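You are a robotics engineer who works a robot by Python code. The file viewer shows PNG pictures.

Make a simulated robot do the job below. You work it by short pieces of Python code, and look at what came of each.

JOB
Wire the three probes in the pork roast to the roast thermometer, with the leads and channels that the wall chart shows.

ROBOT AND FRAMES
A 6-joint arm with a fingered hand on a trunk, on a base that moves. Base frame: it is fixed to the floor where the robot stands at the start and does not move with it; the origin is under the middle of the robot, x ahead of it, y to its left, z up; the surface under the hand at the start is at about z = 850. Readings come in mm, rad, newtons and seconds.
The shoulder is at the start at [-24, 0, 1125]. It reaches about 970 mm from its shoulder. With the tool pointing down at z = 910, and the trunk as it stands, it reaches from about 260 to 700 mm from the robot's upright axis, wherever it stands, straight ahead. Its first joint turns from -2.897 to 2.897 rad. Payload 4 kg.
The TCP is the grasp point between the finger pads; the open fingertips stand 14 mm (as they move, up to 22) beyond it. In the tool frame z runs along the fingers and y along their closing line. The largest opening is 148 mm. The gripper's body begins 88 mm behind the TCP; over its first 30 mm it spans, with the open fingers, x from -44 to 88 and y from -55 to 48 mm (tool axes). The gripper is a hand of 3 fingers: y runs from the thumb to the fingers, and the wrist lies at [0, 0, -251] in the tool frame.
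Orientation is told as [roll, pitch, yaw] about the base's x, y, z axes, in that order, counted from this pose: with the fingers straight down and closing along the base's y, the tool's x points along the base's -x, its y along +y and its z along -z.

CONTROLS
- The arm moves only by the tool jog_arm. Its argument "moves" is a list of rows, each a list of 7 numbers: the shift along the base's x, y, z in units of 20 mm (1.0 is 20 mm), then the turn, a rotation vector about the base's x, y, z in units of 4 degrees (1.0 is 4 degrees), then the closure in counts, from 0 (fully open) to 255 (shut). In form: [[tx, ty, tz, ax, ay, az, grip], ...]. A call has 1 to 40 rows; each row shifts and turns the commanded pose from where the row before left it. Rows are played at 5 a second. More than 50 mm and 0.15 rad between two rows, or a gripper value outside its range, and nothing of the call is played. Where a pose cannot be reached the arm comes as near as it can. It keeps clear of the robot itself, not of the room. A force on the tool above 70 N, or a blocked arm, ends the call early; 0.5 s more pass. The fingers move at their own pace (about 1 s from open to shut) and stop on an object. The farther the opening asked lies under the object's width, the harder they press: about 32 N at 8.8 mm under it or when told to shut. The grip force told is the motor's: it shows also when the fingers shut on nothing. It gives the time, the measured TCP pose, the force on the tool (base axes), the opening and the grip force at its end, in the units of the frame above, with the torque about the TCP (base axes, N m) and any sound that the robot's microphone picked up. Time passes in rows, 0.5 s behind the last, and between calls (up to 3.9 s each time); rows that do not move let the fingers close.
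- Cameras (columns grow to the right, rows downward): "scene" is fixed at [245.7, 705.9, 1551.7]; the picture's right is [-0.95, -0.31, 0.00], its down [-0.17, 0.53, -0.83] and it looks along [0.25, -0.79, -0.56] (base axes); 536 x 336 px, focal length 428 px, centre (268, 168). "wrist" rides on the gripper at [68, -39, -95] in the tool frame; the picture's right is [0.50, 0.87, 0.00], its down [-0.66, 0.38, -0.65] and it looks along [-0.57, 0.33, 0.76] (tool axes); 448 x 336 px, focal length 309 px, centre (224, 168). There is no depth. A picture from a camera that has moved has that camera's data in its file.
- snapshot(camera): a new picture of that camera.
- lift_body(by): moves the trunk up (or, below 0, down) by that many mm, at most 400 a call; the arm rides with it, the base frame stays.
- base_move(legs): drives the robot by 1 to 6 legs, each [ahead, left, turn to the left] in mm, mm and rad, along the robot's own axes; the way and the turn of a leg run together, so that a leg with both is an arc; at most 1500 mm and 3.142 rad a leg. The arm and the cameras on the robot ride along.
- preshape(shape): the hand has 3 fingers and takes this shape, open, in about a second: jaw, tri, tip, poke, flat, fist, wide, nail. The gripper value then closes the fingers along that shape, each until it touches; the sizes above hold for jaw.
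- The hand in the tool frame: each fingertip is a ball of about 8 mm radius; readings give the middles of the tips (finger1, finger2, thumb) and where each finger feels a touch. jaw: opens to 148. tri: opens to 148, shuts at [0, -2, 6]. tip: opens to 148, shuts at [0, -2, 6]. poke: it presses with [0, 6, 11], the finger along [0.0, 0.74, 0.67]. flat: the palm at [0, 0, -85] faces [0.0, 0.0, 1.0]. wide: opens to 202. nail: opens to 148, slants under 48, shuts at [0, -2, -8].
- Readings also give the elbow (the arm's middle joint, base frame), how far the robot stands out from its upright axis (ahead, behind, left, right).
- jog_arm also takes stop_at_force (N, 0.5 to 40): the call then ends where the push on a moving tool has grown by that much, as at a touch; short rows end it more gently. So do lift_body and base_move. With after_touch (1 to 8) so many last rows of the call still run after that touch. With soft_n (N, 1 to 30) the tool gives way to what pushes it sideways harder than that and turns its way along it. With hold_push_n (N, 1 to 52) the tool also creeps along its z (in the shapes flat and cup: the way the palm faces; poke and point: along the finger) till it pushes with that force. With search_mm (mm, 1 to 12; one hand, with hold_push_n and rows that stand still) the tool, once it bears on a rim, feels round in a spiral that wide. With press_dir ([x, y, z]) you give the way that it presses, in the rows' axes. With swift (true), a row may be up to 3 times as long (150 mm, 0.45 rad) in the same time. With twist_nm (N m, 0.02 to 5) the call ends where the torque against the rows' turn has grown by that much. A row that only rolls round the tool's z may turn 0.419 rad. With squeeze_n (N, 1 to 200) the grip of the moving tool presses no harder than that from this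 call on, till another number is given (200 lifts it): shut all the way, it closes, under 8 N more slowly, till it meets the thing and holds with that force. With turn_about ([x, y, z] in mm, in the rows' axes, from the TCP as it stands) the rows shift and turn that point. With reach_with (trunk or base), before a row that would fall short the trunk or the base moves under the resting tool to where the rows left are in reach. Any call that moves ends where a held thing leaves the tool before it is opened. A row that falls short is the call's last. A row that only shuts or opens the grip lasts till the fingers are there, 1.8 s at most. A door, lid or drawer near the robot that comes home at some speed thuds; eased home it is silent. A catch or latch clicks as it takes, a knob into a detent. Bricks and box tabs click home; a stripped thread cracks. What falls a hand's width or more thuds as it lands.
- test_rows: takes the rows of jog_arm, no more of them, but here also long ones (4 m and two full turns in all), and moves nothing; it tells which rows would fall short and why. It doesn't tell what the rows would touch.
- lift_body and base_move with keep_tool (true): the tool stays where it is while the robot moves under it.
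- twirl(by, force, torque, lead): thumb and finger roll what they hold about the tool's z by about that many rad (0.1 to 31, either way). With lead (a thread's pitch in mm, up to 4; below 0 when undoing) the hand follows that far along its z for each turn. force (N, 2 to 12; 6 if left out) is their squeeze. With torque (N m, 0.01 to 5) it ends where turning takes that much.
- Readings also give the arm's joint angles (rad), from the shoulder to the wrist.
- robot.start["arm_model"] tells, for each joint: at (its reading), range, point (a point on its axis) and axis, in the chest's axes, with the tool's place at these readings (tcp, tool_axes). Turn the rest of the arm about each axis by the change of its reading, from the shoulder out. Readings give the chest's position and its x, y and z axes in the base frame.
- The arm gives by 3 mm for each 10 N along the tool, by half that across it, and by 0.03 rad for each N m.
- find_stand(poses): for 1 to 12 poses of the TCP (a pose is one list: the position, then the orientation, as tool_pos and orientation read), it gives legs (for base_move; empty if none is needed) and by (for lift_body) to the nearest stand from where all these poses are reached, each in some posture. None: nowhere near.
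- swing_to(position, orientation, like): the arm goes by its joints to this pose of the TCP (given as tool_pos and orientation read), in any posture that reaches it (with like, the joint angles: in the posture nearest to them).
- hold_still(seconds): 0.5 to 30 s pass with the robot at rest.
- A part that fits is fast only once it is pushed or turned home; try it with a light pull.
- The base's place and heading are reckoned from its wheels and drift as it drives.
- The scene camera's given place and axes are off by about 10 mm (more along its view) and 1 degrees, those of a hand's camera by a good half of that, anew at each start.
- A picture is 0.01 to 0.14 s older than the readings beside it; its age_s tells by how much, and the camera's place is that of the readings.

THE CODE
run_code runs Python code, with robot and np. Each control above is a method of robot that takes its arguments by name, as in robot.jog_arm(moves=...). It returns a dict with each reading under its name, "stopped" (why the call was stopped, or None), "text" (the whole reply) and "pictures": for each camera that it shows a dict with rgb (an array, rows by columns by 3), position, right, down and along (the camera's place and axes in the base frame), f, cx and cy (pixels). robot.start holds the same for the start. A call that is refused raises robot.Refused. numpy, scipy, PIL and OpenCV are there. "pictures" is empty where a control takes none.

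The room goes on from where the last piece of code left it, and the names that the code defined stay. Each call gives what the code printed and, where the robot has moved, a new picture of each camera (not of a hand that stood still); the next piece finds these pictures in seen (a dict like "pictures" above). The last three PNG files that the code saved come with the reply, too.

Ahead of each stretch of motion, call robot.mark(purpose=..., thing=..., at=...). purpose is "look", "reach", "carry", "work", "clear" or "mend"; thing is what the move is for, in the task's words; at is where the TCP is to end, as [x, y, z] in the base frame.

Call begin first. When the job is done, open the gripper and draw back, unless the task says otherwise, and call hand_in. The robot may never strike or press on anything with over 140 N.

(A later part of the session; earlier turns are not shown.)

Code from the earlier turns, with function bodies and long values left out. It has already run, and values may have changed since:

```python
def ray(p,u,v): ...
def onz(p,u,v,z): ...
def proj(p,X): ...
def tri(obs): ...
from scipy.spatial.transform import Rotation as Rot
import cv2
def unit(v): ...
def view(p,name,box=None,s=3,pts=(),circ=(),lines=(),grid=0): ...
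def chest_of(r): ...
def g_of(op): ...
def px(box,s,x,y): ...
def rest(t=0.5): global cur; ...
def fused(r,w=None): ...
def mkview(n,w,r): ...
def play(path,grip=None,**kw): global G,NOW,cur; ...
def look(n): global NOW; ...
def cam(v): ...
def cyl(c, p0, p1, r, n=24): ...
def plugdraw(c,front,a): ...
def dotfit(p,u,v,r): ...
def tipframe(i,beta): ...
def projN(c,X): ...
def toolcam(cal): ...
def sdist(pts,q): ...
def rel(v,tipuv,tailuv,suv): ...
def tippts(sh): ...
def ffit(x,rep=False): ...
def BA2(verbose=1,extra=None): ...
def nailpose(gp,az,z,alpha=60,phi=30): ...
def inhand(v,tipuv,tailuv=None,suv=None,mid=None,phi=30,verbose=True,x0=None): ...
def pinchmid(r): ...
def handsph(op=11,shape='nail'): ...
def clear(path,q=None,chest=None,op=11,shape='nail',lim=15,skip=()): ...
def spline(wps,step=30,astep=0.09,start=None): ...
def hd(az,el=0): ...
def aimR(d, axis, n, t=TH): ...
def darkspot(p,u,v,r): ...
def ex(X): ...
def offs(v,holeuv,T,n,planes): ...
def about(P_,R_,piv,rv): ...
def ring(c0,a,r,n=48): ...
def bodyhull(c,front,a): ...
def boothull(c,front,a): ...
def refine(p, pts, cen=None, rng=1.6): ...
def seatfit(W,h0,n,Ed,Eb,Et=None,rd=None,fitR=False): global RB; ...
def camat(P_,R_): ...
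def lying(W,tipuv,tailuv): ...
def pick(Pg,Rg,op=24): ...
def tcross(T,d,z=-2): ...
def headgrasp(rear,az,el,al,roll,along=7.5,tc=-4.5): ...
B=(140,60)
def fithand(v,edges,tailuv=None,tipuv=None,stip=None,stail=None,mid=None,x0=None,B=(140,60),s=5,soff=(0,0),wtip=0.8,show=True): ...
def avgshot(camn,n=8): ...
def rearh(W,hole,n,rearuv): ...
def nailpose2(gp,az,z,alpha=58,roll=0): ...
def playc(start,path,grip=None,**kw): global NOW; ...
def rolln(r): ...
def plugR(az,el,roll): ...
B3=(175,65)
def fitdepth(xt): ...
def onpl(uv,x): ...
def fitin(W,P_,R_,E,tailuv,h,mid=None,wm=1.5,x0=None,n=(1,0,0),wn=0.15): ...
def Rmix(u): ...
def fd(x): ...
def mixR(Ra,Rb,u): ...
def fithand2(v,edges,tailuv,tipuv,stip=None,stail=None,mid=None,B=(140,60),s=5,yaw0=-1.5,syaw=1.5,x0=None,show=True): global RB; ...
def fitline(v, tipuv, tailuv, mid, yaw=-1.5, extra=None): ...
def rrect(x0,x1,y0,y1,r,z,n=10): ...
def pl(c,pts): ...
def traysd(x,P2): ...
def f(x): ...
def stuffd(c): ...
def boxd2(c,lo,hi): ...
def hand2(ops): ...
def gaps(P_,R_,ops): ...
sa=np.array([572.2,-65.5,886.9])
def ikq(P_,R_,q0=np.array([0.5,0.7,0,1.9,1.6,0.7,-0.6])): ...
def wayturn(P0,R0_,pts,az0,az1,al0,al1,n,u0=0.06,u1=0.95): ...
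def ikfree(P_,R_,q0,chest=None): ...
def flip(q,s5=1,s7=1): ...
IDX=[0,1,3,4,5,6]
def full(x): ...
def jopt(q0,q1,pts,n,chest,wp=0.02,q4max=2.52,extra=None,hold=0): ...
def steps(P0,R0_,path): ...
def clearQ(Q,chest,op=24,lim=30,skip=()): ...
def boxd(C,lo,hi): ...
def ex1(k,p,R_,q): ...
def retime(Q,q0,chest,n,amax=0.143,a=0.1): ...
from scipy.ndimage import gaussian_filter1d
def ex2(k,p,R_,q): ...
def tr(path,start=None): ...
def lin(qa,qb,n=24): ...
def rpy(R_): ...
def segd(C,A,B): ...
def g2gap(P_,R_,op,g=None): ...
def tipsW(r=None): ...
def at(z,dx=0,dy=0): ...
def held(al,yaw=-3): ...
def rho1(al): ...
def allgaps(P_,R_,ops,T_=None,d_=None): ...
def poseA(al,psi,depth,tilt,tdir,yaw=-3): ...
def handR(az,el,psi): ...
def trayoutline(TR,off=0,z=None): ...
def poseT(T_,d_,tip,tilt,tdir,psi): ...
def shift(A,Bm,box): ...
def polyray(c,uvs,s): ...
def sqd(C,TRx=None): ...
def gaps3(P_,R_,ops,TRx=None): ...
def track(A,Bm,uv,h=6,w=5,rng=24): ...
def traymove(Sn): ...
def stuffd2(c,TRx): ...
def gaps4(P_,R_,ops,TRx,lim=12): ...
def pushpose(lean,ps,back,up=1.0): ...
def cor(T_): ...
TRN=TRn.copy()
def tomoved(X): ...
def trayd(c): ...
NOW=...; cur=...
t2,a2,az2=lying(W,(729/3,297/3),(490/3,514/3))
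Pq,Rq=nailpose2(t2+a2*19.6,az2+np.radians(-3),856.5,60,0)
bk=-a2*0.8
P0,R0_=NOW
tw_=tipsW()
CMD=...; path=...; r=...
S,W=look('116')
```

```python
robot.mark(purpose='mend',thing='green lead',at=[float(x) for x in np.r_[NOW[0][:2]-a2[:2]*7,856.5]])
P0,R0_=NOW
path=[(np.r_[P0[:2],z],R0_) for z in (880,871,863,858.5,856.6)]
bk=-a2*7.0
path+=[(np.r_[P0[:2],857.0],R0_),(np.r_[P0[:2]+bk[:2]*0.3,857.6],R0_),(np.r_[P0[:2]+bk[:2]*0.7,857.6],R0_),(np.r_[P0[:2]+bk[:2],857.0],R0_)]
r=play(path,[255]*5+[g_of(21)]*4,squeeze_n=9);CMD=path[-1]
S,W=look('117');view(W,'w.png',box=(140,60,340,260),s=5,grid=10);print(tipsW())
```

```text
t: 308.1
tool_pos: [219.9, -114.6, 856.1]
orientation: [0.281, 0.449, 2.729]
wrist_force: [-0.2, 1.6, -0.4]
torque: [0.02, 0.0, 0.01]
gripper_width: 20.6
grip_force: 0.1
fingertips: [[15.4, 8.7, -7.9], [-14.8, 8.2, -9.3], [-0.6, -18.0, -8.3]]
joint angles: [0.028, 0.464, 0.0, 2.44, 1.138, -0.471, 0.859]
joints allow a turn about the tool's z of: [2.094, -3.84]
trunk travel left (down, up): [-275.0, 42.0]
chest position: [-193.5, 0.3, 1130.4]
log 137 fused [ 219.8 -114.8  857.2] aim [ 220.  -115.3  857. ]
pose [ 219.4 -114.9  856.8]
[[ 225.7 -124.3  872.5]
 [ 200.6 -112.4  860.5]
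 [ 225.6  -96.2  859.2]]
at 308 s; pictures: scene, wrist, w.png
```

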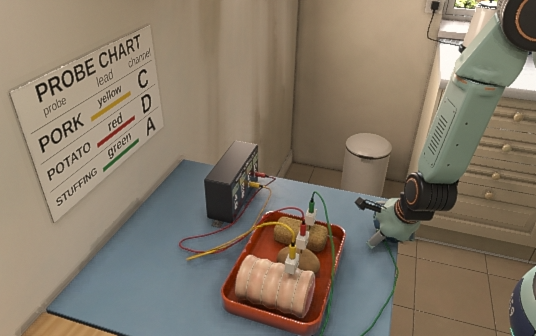

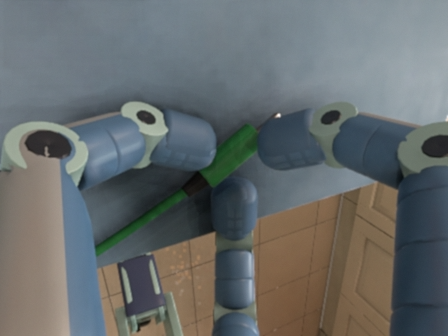

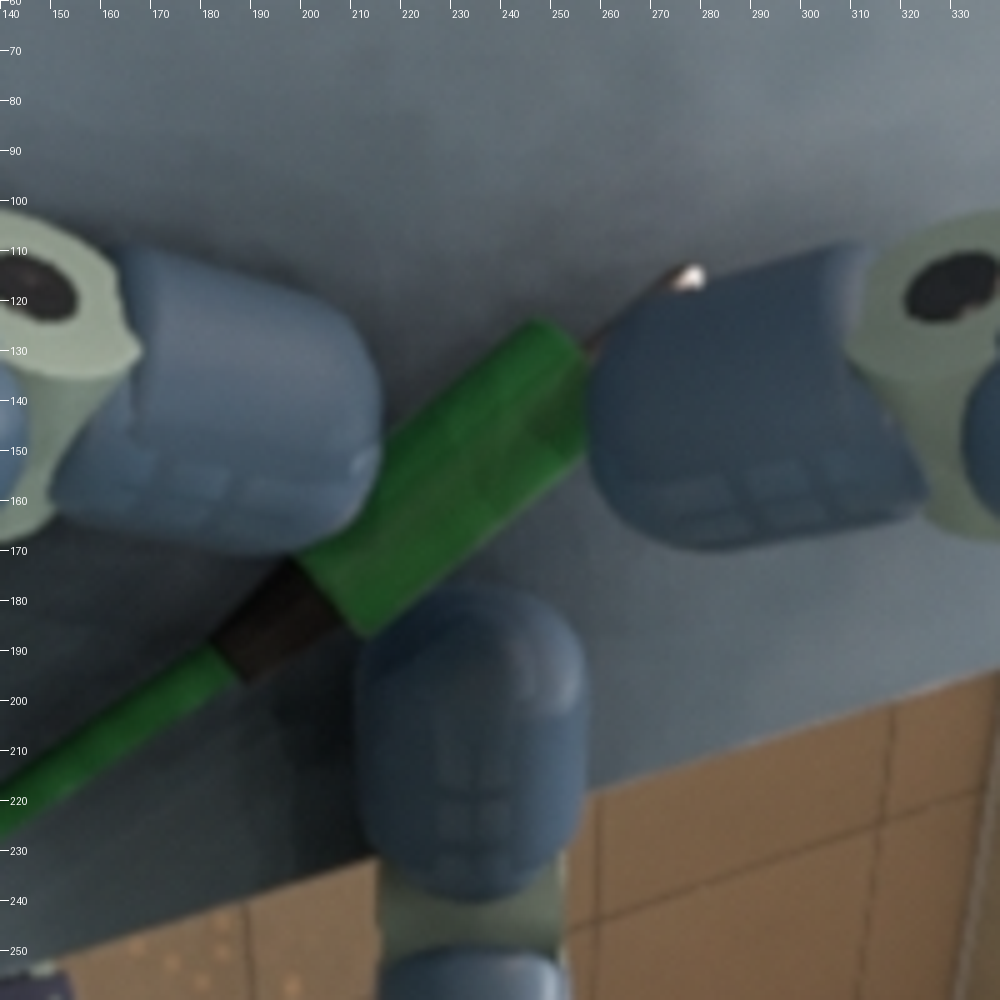

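```python
t2,a2,az2=lying(W,px(B,5,701,268),px(B,5,228,660))
Pq,Rq=nailpose2(t2+a2*19.0,az2+np.radians(-3),856.5,60,0);print((Pq-NOW[0]).round(1),np.degrees(Rot.from_matrix(Rq@NOW[1].T).as_rotvec()).round(1))
path=[(np.r_[(NOW[0][:2]+Pq[:2])/2,856.6],mixR(NOW[1],Rq,0.5)),at(856.1),at(855.5),at(855.0),at(854.2),at(853.5),at(853.1),at(853.1),at(853.1)]
r=play(path,[g_of(21),g_of(21),g_of(21),g_of(17.5),255,255,255,255,255],squeeze_n=7);CMD=path[-1];tw_=tipsW();print(tw_)
S,W=look('118');view(W,'w.png',box=(140,60,340,260),s=5,grid=10)
```

```text
tail [207.5 -92.8 855.5] az -58.9 len 51.4
[ 1.9 -1.7 -0.3] [ 0.1  0.  -4.6]
t: 310.3
tool_pos: [220.8, -117.9, 854.3]
orientation: [0.278, 0.446, 2.651]
wrist_force: [-0.5, 0.4, 6.1]
mean force: [-0.12, -0.45, 6.19]
torque: [-0.02, -0.02, -0.02]
gripper_width: 15.0
grip_force: 7.0
fingertips: [[11.2, 5.4, -11.1], [-11.3, 8.4, -8.8], [-0.1, -14.5, -9.2]]
touch: [[5.5, 3.2, -3.3], [-8.6, 1.1, -2.9], [-3.6, -8.5, -3.3]]
joint angles: [0.023, 0.476, 0.0, 2.409, 1.257, -0.468, 0.817]
joints allow a turn about the tool's z of: [2.094, -3.84]
trunk travel left (down, up): [-275.0, 42.0]
chest position: [-193.7, 0.2, 1130.4]
log 138 fused [ 221.1 -117.6  855.3] aim [ 221.3 -116.5  853.1]
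[[ 224.4 -121.8  871.1]
 [ 205.3 -115.6  860.1]
 [ 226.9 -102.1  859.6]]
pose [ 220.5 -117.7  854.9]
at 310 s; pictures: scene, wrist, w.png
```

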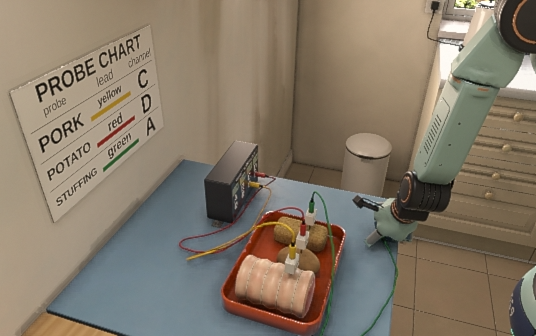

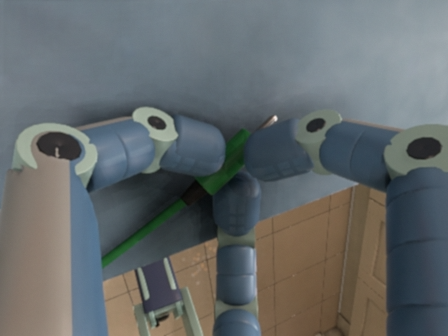

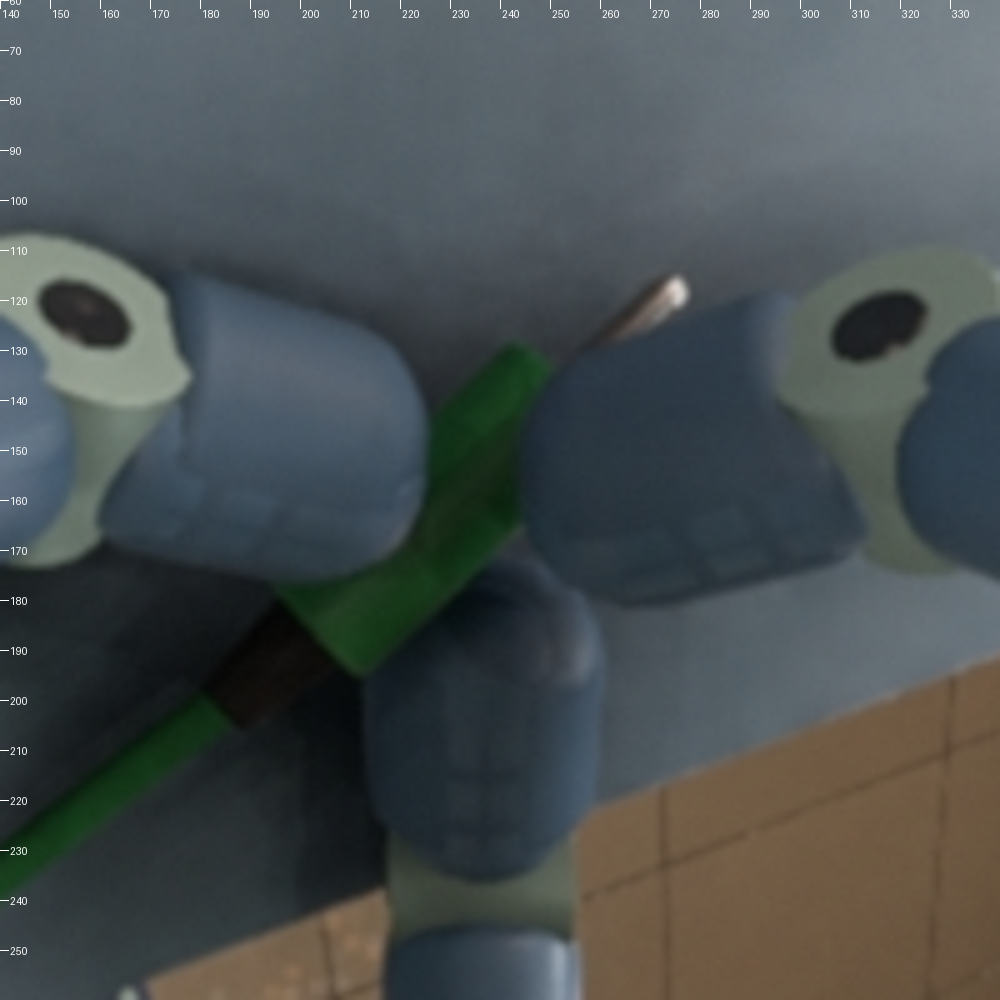

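```python
robot.mark(purpose='carry',thing='green lead',at=[545.,-66.,890.])
path=[at(z) for z in (854.8,856.8,860,866,874,882,887)]
r=playc(CMD,path,255,squeeze_n=10);CMD=path[-1]
S,W=look('119');view(W,'w.png',box=(140,60,340,260),s=5,grid=10)
```

```text
t: 312.0
tool_pos: [223.3, -115.8, 888.6]
orientation: [0.276, 0.446, 2.651]
wrist_force: [0.2, -0.4, -0.2]
torque: [0.0, -0.02, 0.01]
gripper_width: 11.8
grip_force: 7.0
fingertips: [[9.7, 5.7, -9.9], [-11.3, 8.4, -8.8], [-0.1, -14.5, -9.2]]
touch: [[4.5, 1.7, -1.7], [-8.5, 1.1, -2.6], [-4.8, -9.5, -4.3]]
joint angles: [0.021, 0.372, 0.0, 2.416, 1.454, -0.445, 0.599]
joints allow a turn about the tool's z of: [2.443, -3.491]
trunk travel left (down, up): [-275.0, 42.0]
chest position: [-193.5, 0.2, 1130.4]
log 139 fused [ 223.  -115.9  888.9] aim [ 221.3 -116.5  887. ]
pose [ 222.7 -116.3  888.4]
at 312 s; pictures: scene, wrist, w.png
```

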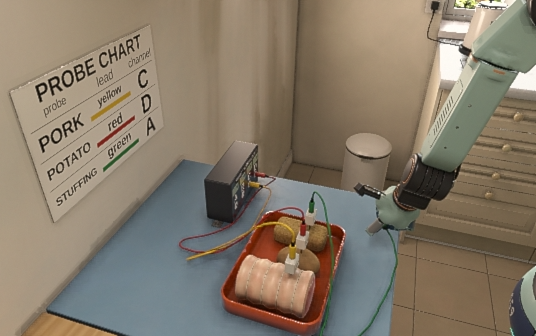

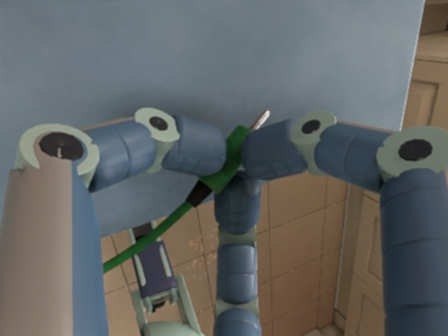

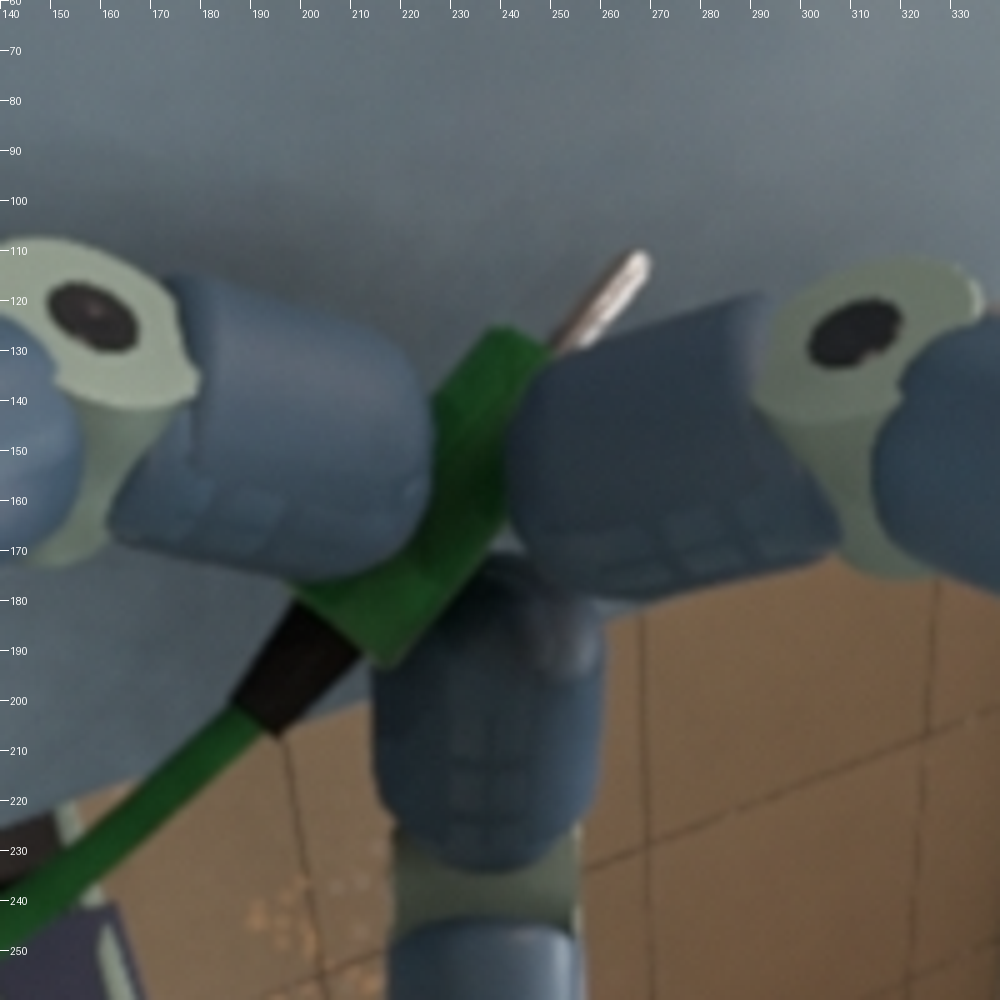

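```python
PM=pinchmid(cur)
T,d=fitline('W119',np.array(px(B,5,645,255)),np.array(px(B,5,254,718)),PM,-2)
chest=chest_of(cur)
psi=28;T42,d42=held(43,-2)
RA=aimR(d42,[1,0,0],rolln(-psi));PA=sa+[-11,0,0]-RA@T42+[0,-1,1]
print(PA.round(1),gaps4(PA,RA,(10.5,13.8,14.5),TRN,lim=20),gaps4(PA+[17,1,-1],RA,(9.5,13.8,14.5),TRN,lim=20))
wps=[(np.array([262,-146,896.]),handR(308,55,0)),(np.array([340,-158,902.]),handR(328,48,5)),(np.array([430,-138,908.]),handR(347,43,16)),(np.array([500,-95,906.]),handR(357,42,26)),(PA,RA)]
path=spline(wps,step=16,astep=0.085)
print(len(path),steps(*NOW,path).max(0))
Q=clear(path,op=12,lim=-50);clearQ(Q,chest,op=12,lim=25)
for (p,R_),q in list(zip(path,Q))[::3]: print(p.round(0),q[IDX].round(2),gaps4(p,R_,(10.5,13.8,14.5),TRN))
print(tr(path))
```

```text
tip [15.7  7.9 19.2] alpha 47.8 yaw -2.0 len 52.6 pinch-tip 34.0 res [-0.1 -0.  -0.1 -0.1  0.  -0.7  0.3  0. ]
[538.  -68.5 890.7] {'tray': (12.8, 'f1k1.25'), 'mat': (16.6, 'f1k1'), 'thermo': (15.1, 'f0k1')} {'tray': (18.9, 'f1k2.25'), 'mat': (15.6, 'f1k1'), 'thermo': (-1.2, 'f0k1')}
28 [16.046  0.073]
clearance {}
ik err 0.0 max dq [0.03 0.03 0.   0.05 0.17 0.02 0.11] q end [ 0.26  0.8   0.    1.66 -1.13 -0.55  2.33] min|q6| 0.45 q5 -1.13 1.41
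{'thermo': (11.3, 'f0k1', 27), 'tray': (10.6, 'f2k1', 25), 'stuff': (3.3, 'f2k1.5', 23), 'table': (15.1, 'f1k1', 27), 'plugS': (21.3, 'cam', 8)}
[ 228. -122.  890.] [ 0.03  0.38  2.41  1.41 -0.45  0.61] {}
[ 249. -140.  894.] [ 0.08  0.39  2.39  1.23 -0.46  0.65] {}
[ 282. -151.  898.] [ 0.12  0.42  2.36  0.92 -0.47  0.78] {}
[ 325. -157.  901.] [ 0.2   0.46  2.32  0.45 -0.49  1.03] {}
[ 371. -155.  905.] [ 0.28  0.51  2.24 -0.04 -0.51  1.32] {}
[ 417. -142.  908.] [ 0.33  0.57  2.12 -0.47 -0.55  1.63] {}
[ 458. -124.  908.] [ 0.35  0.64  1.97 -0.81 -0.6   1.93] {}
[ 492. -100.  906.] [ 0.33  0.71  1.84 -1.   -0.63  2.14] {}
[519. -82. 901.] [ 0.29  0.76  1.74 -1.09 -0.6   2.26] {'tray': (11.0, 'f1k0.25')}
[538. -69. 891.] [ 0.26  0.8   1.66 -1.13 -0.55  2.33] {}
every row is in reach
at 312 s; pictures: scene, wrist
```

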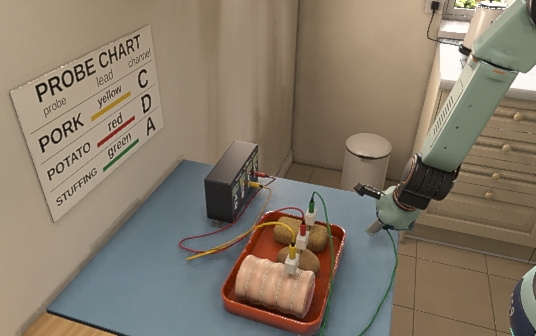

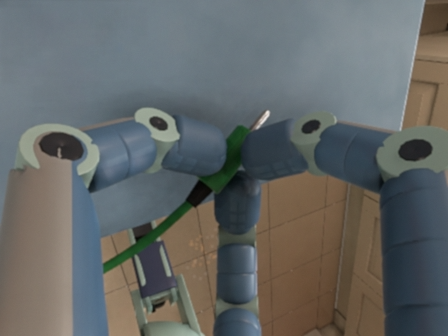

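```python
PA=PA+[-2.5,0,1]
path=spline(wps[:-1]+[(PA,RA)],step=16,astep=0.085)
robot.mark(purpose='carry',thing='green lead',at=[float(x) for x in PA])
r=play(path,255,squeeze_n=16);CMD=path[-1]
S,W=look('120');view(W,'w.png',box=(140,60,340,260),s=5,grid=10)
Sv=dict(S);Sv['rgb']=avgshot('scene',8).astype(np.uint8);view(Sv,'s.png',box=(226,180,276,220),s=20,grid=2)
```

```text
t: 318.1
tool_pos: [533.5, -69.5, 890.7]
orientation: [-0.093, 0.901, -2.905]
wrist_force: [0.0, 0.6, 0.9]
torque: [0.01, 0.03, 0.0]
gripper_width: 11.9
grip_force: 10.6
fingertips: [[10.1, 5.9, -8.1], [-11.4, 7.2, -9.2], [-0.1, -13.0, -9.4]]
touch: [[4.9, 2.9, -1.4], [-9.3, 0.8, -5.0], [-3.0, -9.5, -5.5]]
joint angles: [0.26, 0.792, 0.0, 1.681, -1.105, -0.56, 2.295]
joints allow a turn about the tool's z of: [0.698, -5.236]
trunk travel left (down, up): [-275.0, 42.0]
chest position: [-193.5, 0.2, 1130.4]
log 140 fused [533.5 -69.5 890.7] aim [535.5 -68.5 891.7]
pose [533.2 -70.  890.3]
at 320 s; pictures: scene, wrist, w.png, s.png
```

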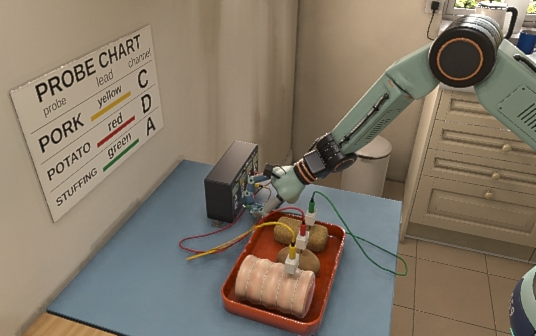

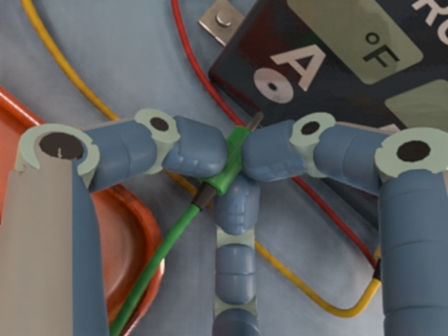

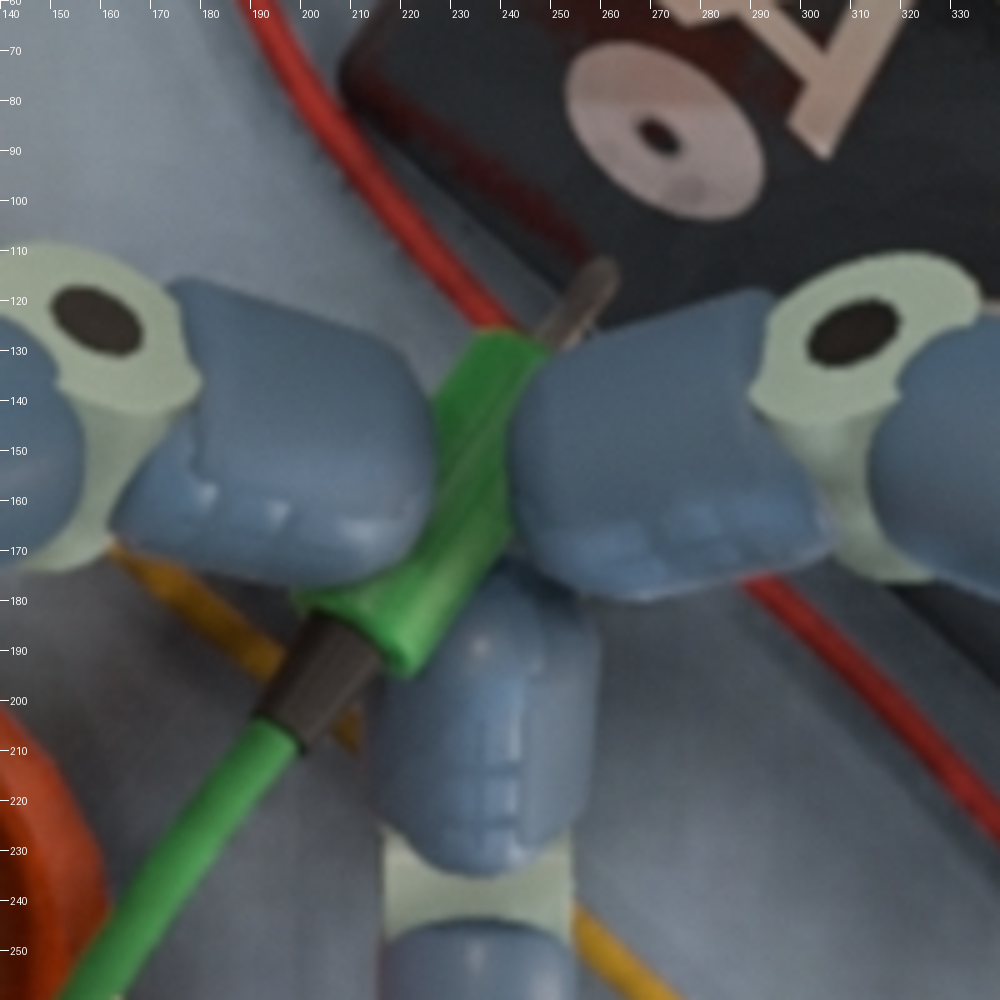

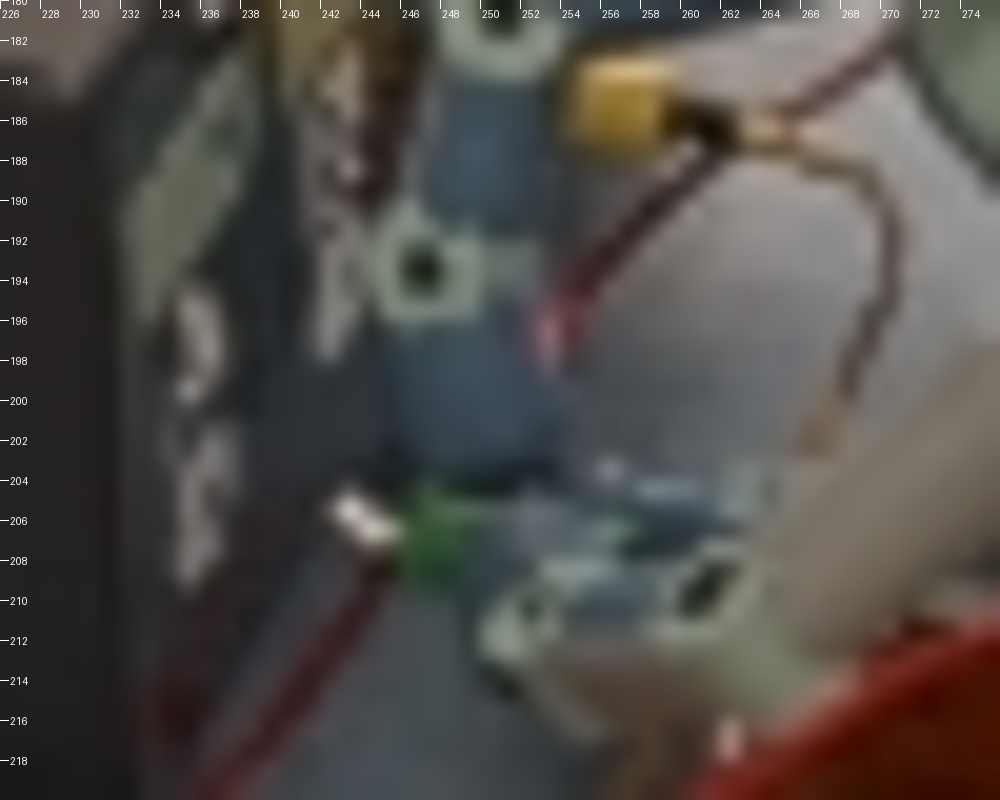

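```python
PM=0.5*(PM+pinchmid(cur))
tw=np.array(px(B,5,607,262));lw=np.array(px(B,5,277,735))
for yw in (-5,-3,-1):
    T,d=fitline('W120',tw,lw,PM,yw);X=NOW[0]+NOW[1]@T;print('   tip',X.round(1),'dir',(NOW[1]@d).round(3),'scene',np.round(proj(S,X),1))
hu=darkspot(W,*px(B,5,660,137),7);print(hu)
print('on plane',onpl(hu,571.8).round(1),'on z',onz(W,*hu,886.7).round(1))
Hh,res=tri([(W,*hu),(S,235.85,205.5)]);print('tri hole',Hh.round(1),res)
Tp,res=tri([(W,*tw),(S,242.3,205.7)]);print('tri tip',Tp.round(1),res)
# ring size gives the range: compare with the earlier view
def ringfit(Wc,hu,x):
    g=cv2.cvtColor(Wc['rgb'],cv2.COLOR_RGB2GRAY).astype(np.float32);h=None
    o,dd=ray(Wc,*hu);C=o+dd*(x-o[0])/dd[0];out=[]
    from scipy.ndimage import map_coordinates
    for an in np.radians(np.arange(0,360,10)):
        rs=np.arange(5,13,0.05);uv=np.array([proj(Wc,C+r_*np.array([0,np.cos(an),np.sin(an)])) for r_ in rs])
        v=map_coordinates(g,[uv[:,1]-0.5,uv[:,0]-0.5],order=1);v=gaussian_filter1d(v,4);k=np.argmin(np.gradient(v));out.append(rs[k])
    out=np.array(out);return np.median((out[:18]+out[18:])/2).round(3),np.linalg.norm(C-o).round(1)
print(ringfit(W,hu,571.8),ringfit(cam('W98'),(231.89,95.97),571.8))
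```

```text
tip [13.8  5.  18.3] alpha 43.4 yaw -5.0 len 50.0 pinch-tip 31.8 res [-0.1 -0.1 -0.2 -0.1 -0.  -1.1  0.4  0. ]
   tip [556.6 -67.7 889.5] dir [0.999 0.037 0.034] scene [242.  205.5]
tip [13.   5.8 20.1] alpha 40.8 yaw -3.0 len 51.2 pinch-tip 32.8 res [-0.1 -0.1 -0.2 -0.1 -0.  -1.1  0.4  0. ]
   tip [557.7 -68.1 887.7] dir [ 0.999  0.026 -0.022] scene [241.7 205.9]
tip [12.1  6.6 22. ] alpha 38.2 yaw -1.0 len 52.6 pinch-tip 34.0 res [-0.1 -0.1 -0.2 -0.1 -0.  -1.1  0.4  0. ]
   tip [558.8 -68.4 885.8] dir [ 0.997  0.015 -0.077] scene [241.4 206.4]
(np.float64(271.80888837317246), np.float64(87.5035142392998))
on plane [571.8 -65.3 886.2] on z [571.4 -65.2 886.7]
tri hole [571.7 -65.3 887.1] [array([ 0.9, -0.7]), array([0.1, 0.1])]
tri tip [556.2 -67.7 889.5] [array([-0.6,  0.6]), array([-0.1, -0.1])]
(np.float64(10.45), np.float64(148.3)) (np.float64(10.337), np.float64(158.9))
at 320 s; pictures: none, as the robot has not moved
```

```python
T,d=fitline('W120',tw,lw,PM,-3.8)
hA=np.array([571.6,-65.25,886.7])
R1=aimR(d,unit(np.array([1,0,0])+0.015*rolln(-psi)),rolln(-psi));P1=hA+[-2,0,0]-R1@T
path=spline([(NOW[0]+(P1-NOW[0])*[0.5,0.8,0.8],mixR(NOW[1],R1,0.8)),(P1,R1)],step=4,astep=0.03)
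r=play(path,255,squeeze_n=16,stop_at_force=5);CMD=path[-1]
S,W=look('121');view(W,'w.png',box=(175,65,325,215),s=6,grid=10)
Sv=dict(S);Sv['rgb']=avgshot('scene',8).astype(np.uint8);view(Sv,'s.png',box=(226,186,266,218),s=24,grid=2)
```

```text
tip [13.4  5.5 19.4] alpha 41.8 yaw -3.8 len 50.7 pinch-tip 32.4 res [-0.1 -0.1 -0.2 -0.1 -0.  -1.1  0.4  0. ]
t: 321.8
tool_pos: [545.7, -65.2, 887.4]
orientation: [-0.039, 0.898, -2.896]
wrist_force: [-3.0, -0.9, -0.4]
torque: [0.03, 0.05, -0.01]
gripper_width: 12.2
grip_force: 11.8
fingertips: [[8.5, 5.0, -10.1], [-11.1, 6.7, -10.4], [-0.1, -13.0, -9.4]]
touch: [[3.0, 1.7, -2.3], [-9.1, 0.8, -6.0], [-3.7, -8.9, -7.4]]
joint angles: [0.227, 0.801, 0.0, 1.662, -1.004, -0.504, 2.225]
joints allow a turn about the tool's z of: [0.698, -5.236]
trunk travel left (down, up): [-275.0, 42.0]
chest position: [-193.7, 0.2, 1130.4]
log 141 fused [545.5 -65.2 888. ] aim [545.5 -66.3 888.3]
pose [545.5 -65.3 887.5]
at 322 s; pictures: scene, wrist, w.png, s.png
```

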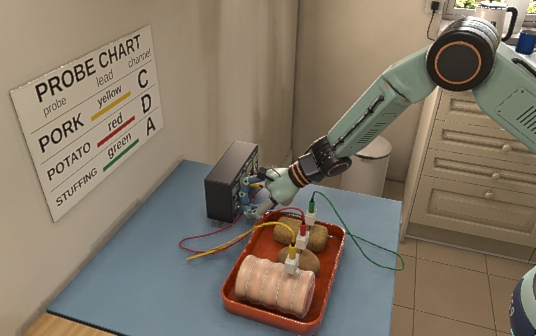

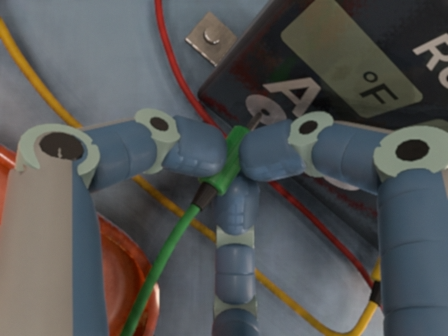

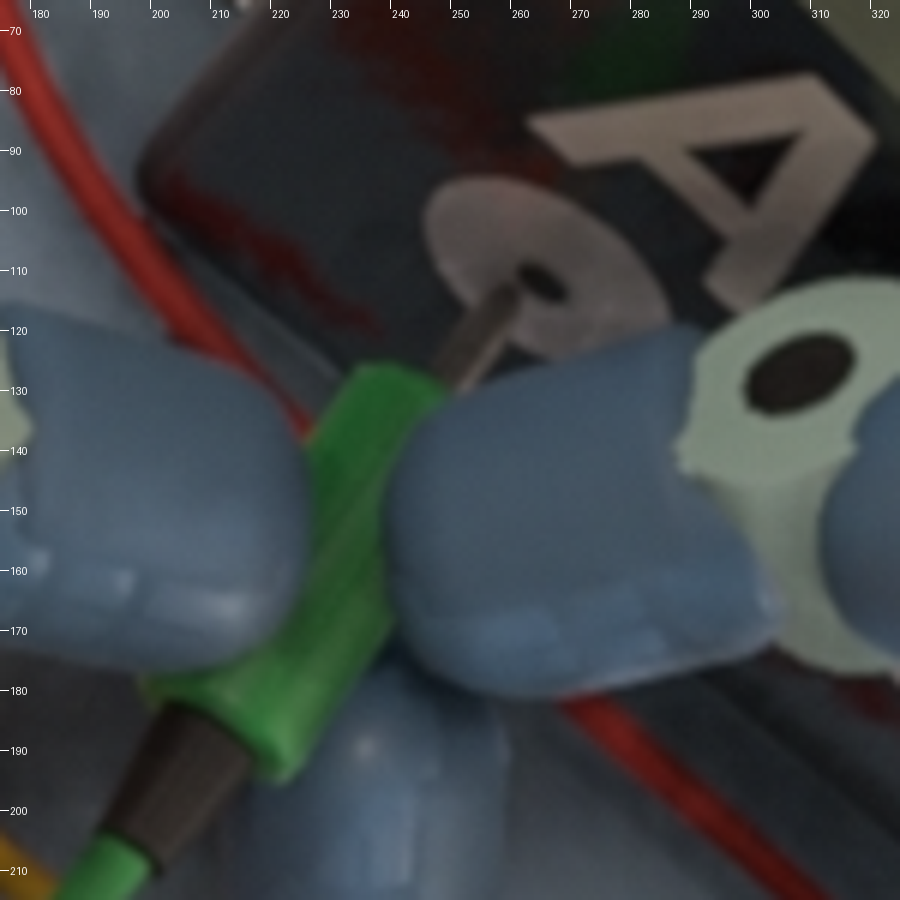

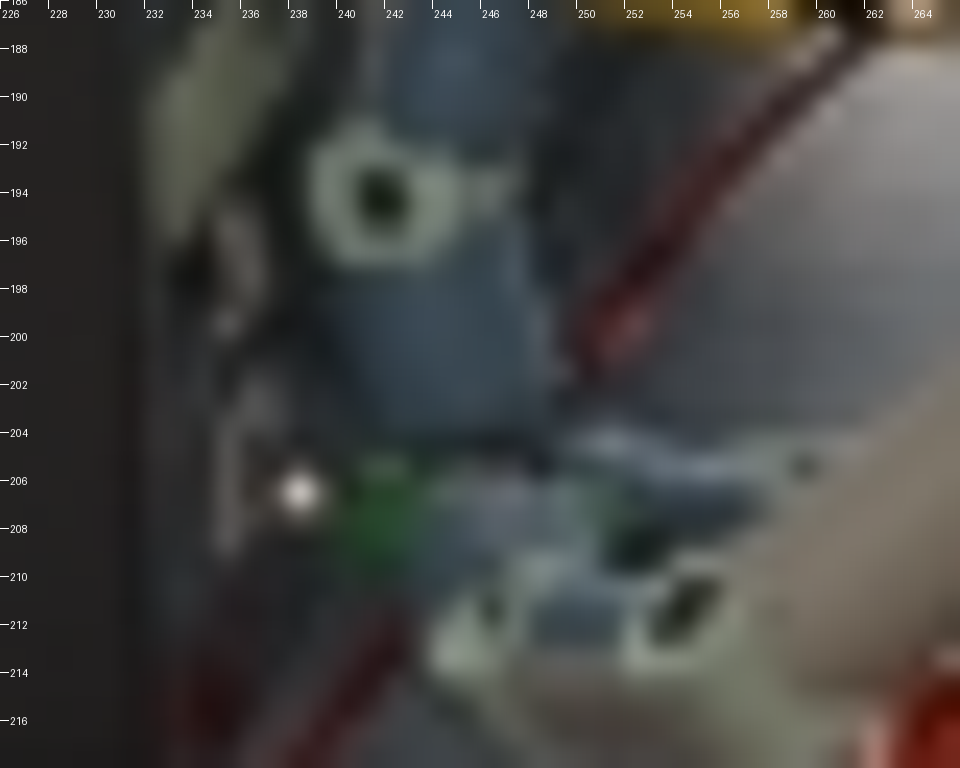

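```python
hu=darkspot(W,*px(B3,6,542,283),6)
for xf in (571.6,):
    H=onpl(hu,xf);tc_=onpl(px(B3,6,504,299),xf-1.75);te=onpl(px(B3,6,511,288),xf-0.2);print(H.round(2),tc_.round(2),te.round(2))
PM=0.5*(PM+pinchmid(cur));print(PM.round(1))
tw=np.array(px(B3,6,511,288));lw=np.array(px(B3,6,130,852))
for yw in (-5,-3,-1):
    T,d=fitline('W121',tw,lw,PM,yw);X=NOW[0]+NOW[1]@T;print('   tip',X.round(1),'dir',(NOW[1]@d).round(3),'scene',np.round(proj(S,X),1))
print(gaps4(*NOW,(9.9,13,13),TRN,lim=20))
r=rest(0.5);print(r['mean force'],r['torque'],r['touch'])
view(W,'w.png',box=(240,95,285,135),s=20,grid=5)
```

```text
[571.6  -65.77 884.03] [569.85 -64.74 882.28] [571.4  -64.89 881.5 ]
[-6.4 -4.2 -5.5]
tip [13.5  4.6 18. ] alpha 42.0 yaw -5.0 len 49.3 pinch-tip 32.0 res [-0.1 -0.  -0.1 -0.1 -0.  -0.7  0.3  0. ]
   tip [568.3 -63.6 886.7] dir [1.    0.014 0.018] scene [237.  206.4]
tip [12.7  5.3 19.8] alpha 39.5 yaw -3.0 len 50.5 pinch-tip 33.0 res [-0.1 -0.  -0.1 -0.1 -0.  -0.7  0.3  0. ]
   tip [569.4 -64.  884.9] dir [ 0.999  0.001 -0.037] scene [236.7 206.8]
tip [11.8  6.1 21.7] alpha 36.9 yaw -1.0 len 51.9 pinch-tip 34.3 res [-0.1 -0.  -0.1 -0.1 -0.  -0.7  0.3  0. ]
   tip [570.5 -64.5 883. ] dir [ 0.996 -0.013 -0.091] scene [236.4 207.2]
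{'tray': (11.8, 'f1k1.75'), 'mat': (14.5, 'f1k1'), 'thermo': (8.9, 'f0k1')}
[-1.71, 0.06, 0.07] [0.01, 0.01, 0.02] [[2.6, 0.0, -4.2], [-8.1, 1.5, -5.4], [-3.0, -9.4, -6.1]]
at 323 s; pictures: scene, wrist, w.png
```

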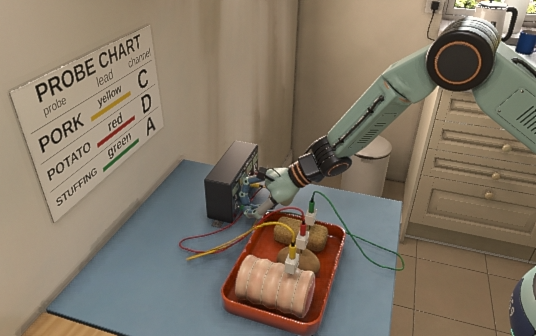

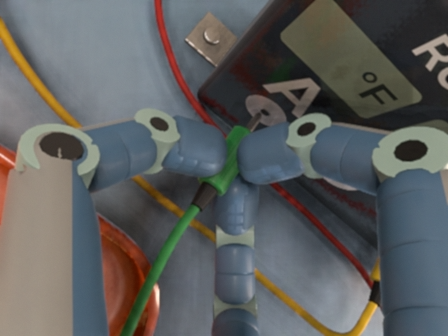

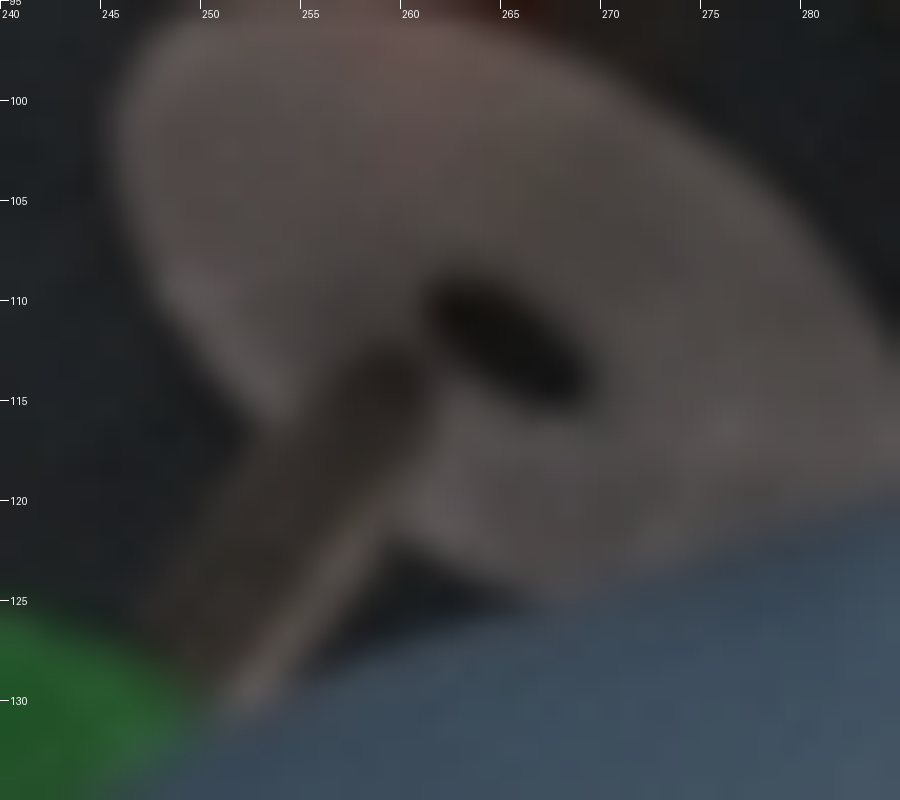

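```python
P0,R0_=NOW
robot.mark(purpose='work',thing='green lead into socket A',at=[float(x) for x in P0+[6,-1,1.5]])
path=[(P0+[-1.1,-0.3,0.5],R0_),(P0+[-1.2,-1.0,1.5],R0_),(P0+[-0.9,-1.0,1.5],R0_)]
r=play(path,255,squeeze_n=14);CMD=path[-1]
S,W=look('122');view(W,'w.png',box=(240,95,285,135),s=20,grid=5);view(W,'w2.png',box=(175,65,325,215),s=6,grid=10)
Sv=dict(S);Sv['rgb']=avgshot('scene',8).astype(np.uint8);view(Sv,'s.png',box=(226,186,266,218),s=24,grid=2)
```

```text
t: 323.6
tool_pos: [546.2, -67.3, 890.4]
orientation: [-0.038, 0.9, -2.896]
wrist_force: [0.3, 0.3, -0.3]
torque: [-0.02, -0.02, -0.02]
gripper_width: 12.3
grip_force: 6.3
fingertips: [[7.7, 5.3, -11.2], [-11.1, 6.8, -9.0], [-0.1, -13.0, -9.4]]
touch: [-, [-8.8, 1.2, -6.7], [-3.8, -9.1, -6.7]]
joint angles: [0.23, 0.798, 0.0, 1.662, -1.009, -0.506, 2.229]
joints allow a turn about the tool's z of: [0.698, -5.236]
trunk travel left (down, up): [-275.0, 42.0]
chest position: [-193.5, 0.2, 1130.4]
log 143 fused [546.  -67.1 890.5] aim [544.6 -66.3 889. ]
pose [545.6 -67.4 889.8]
at 324 s; pictures: scene, wrist, w.png, w2.png, s.png
```

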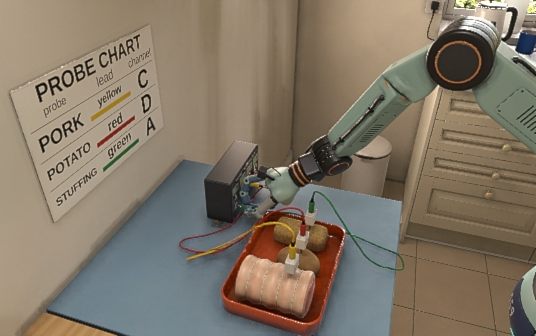

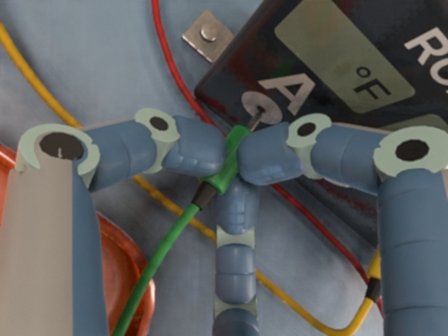

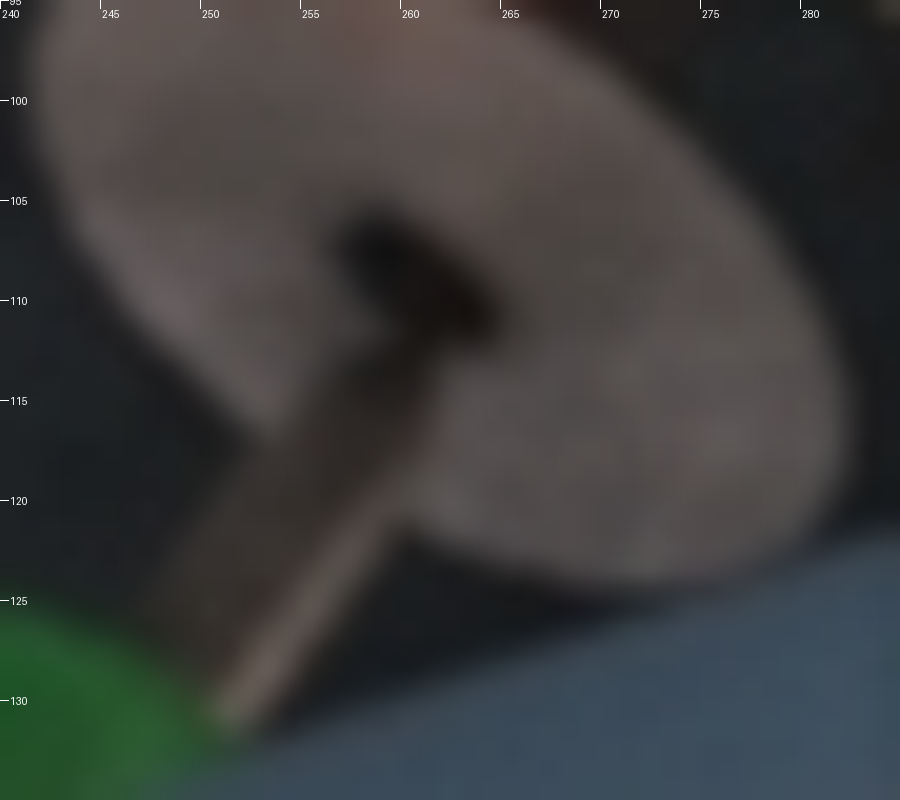

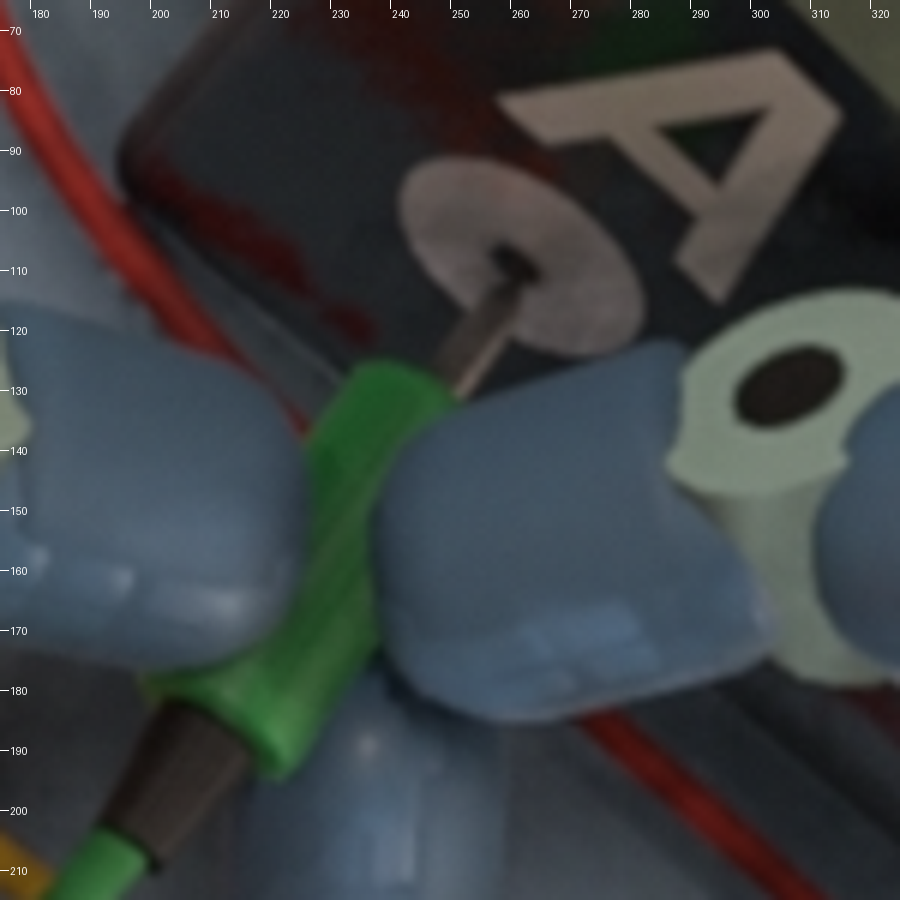

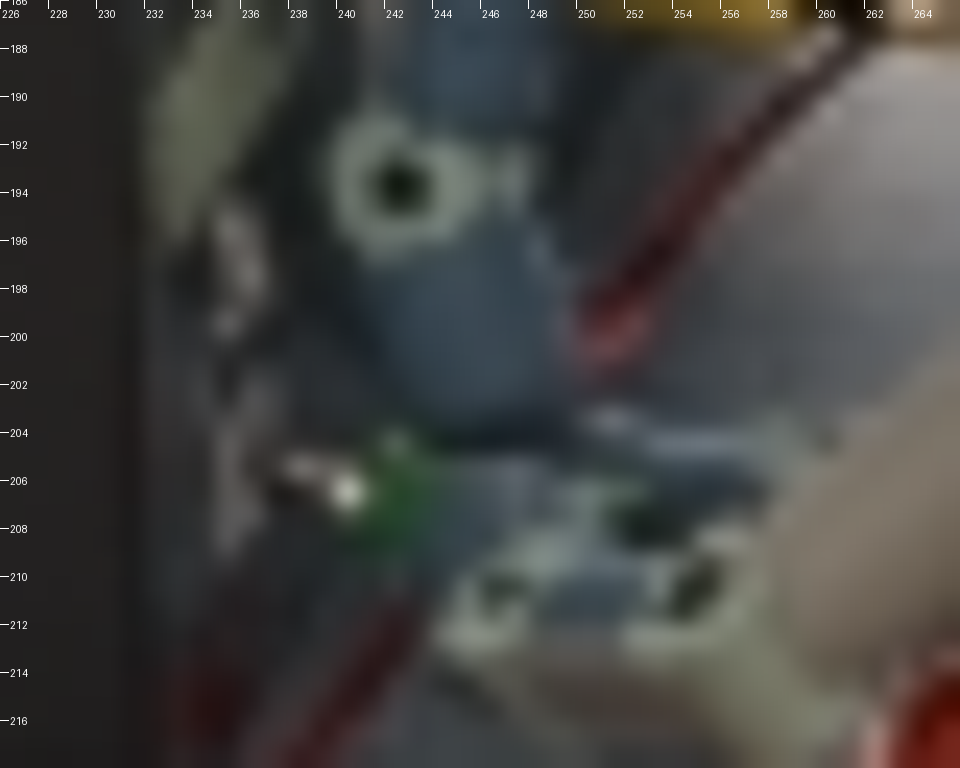

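```python
P0,R0_=NOW
path=[(P0+[x,0.4,0],R0_) for x in (1,2,3,4,5,6,7,8,9)]
r=play(path,255,squeeze_n=16,stop_at_force=6);CMD=path[-1]
S,W=look('123');view(W,'w2.png',box=(175,65,325,215),s=6,grid=10)
Sv=dict(S);Sv['rgb']=avgshot('scene',8).astype(np.uint8);view(Sv,'s.png',box=(226,186,266,218),s=24,grid=2)
```

```text
t: 325.2
tool_pos: [546.7, -66.2, 890.5]
orientation: [-0.038, 0.9, -2.896]
wrist_force: [-3.0, -0.1, 1.3]
torque: [0.01, 0.0, 0.0]
gripper_width: 12.1
grip_force: 14.6
fingertips: [[6.1, 2.9, -14.3], [-11.7, 6.6, -8.9], [-0.1, -13.0, -9.4]]
touch: [[-0.5, -0.7, -6.9], [-9.8, 1.1, -4.5], [-3.9, -8.9, -6.5]]
joint angles: [0.229, 0.799, 0.0, 1.658, -1.012, -0.504, 2.232]
joints allow a turn about the tool's z of: [0.698, -5.236]
trunk travel left (down, up): [-275.0, 42.0]
chest position: [-193.8, 0.2, 1130.4]
stopped in row 5: the force on the tool changed by as much as was asked; the commanded pose now lies on the row's line, as far along as the tool got
log 144 fused [546.7 -66.4 890.9] aim [554.6 -67.  889.8]
pose [546.9 -66.7 890.1]
at 325 s; pictures: scene, wrist, w2.png, s.png
```

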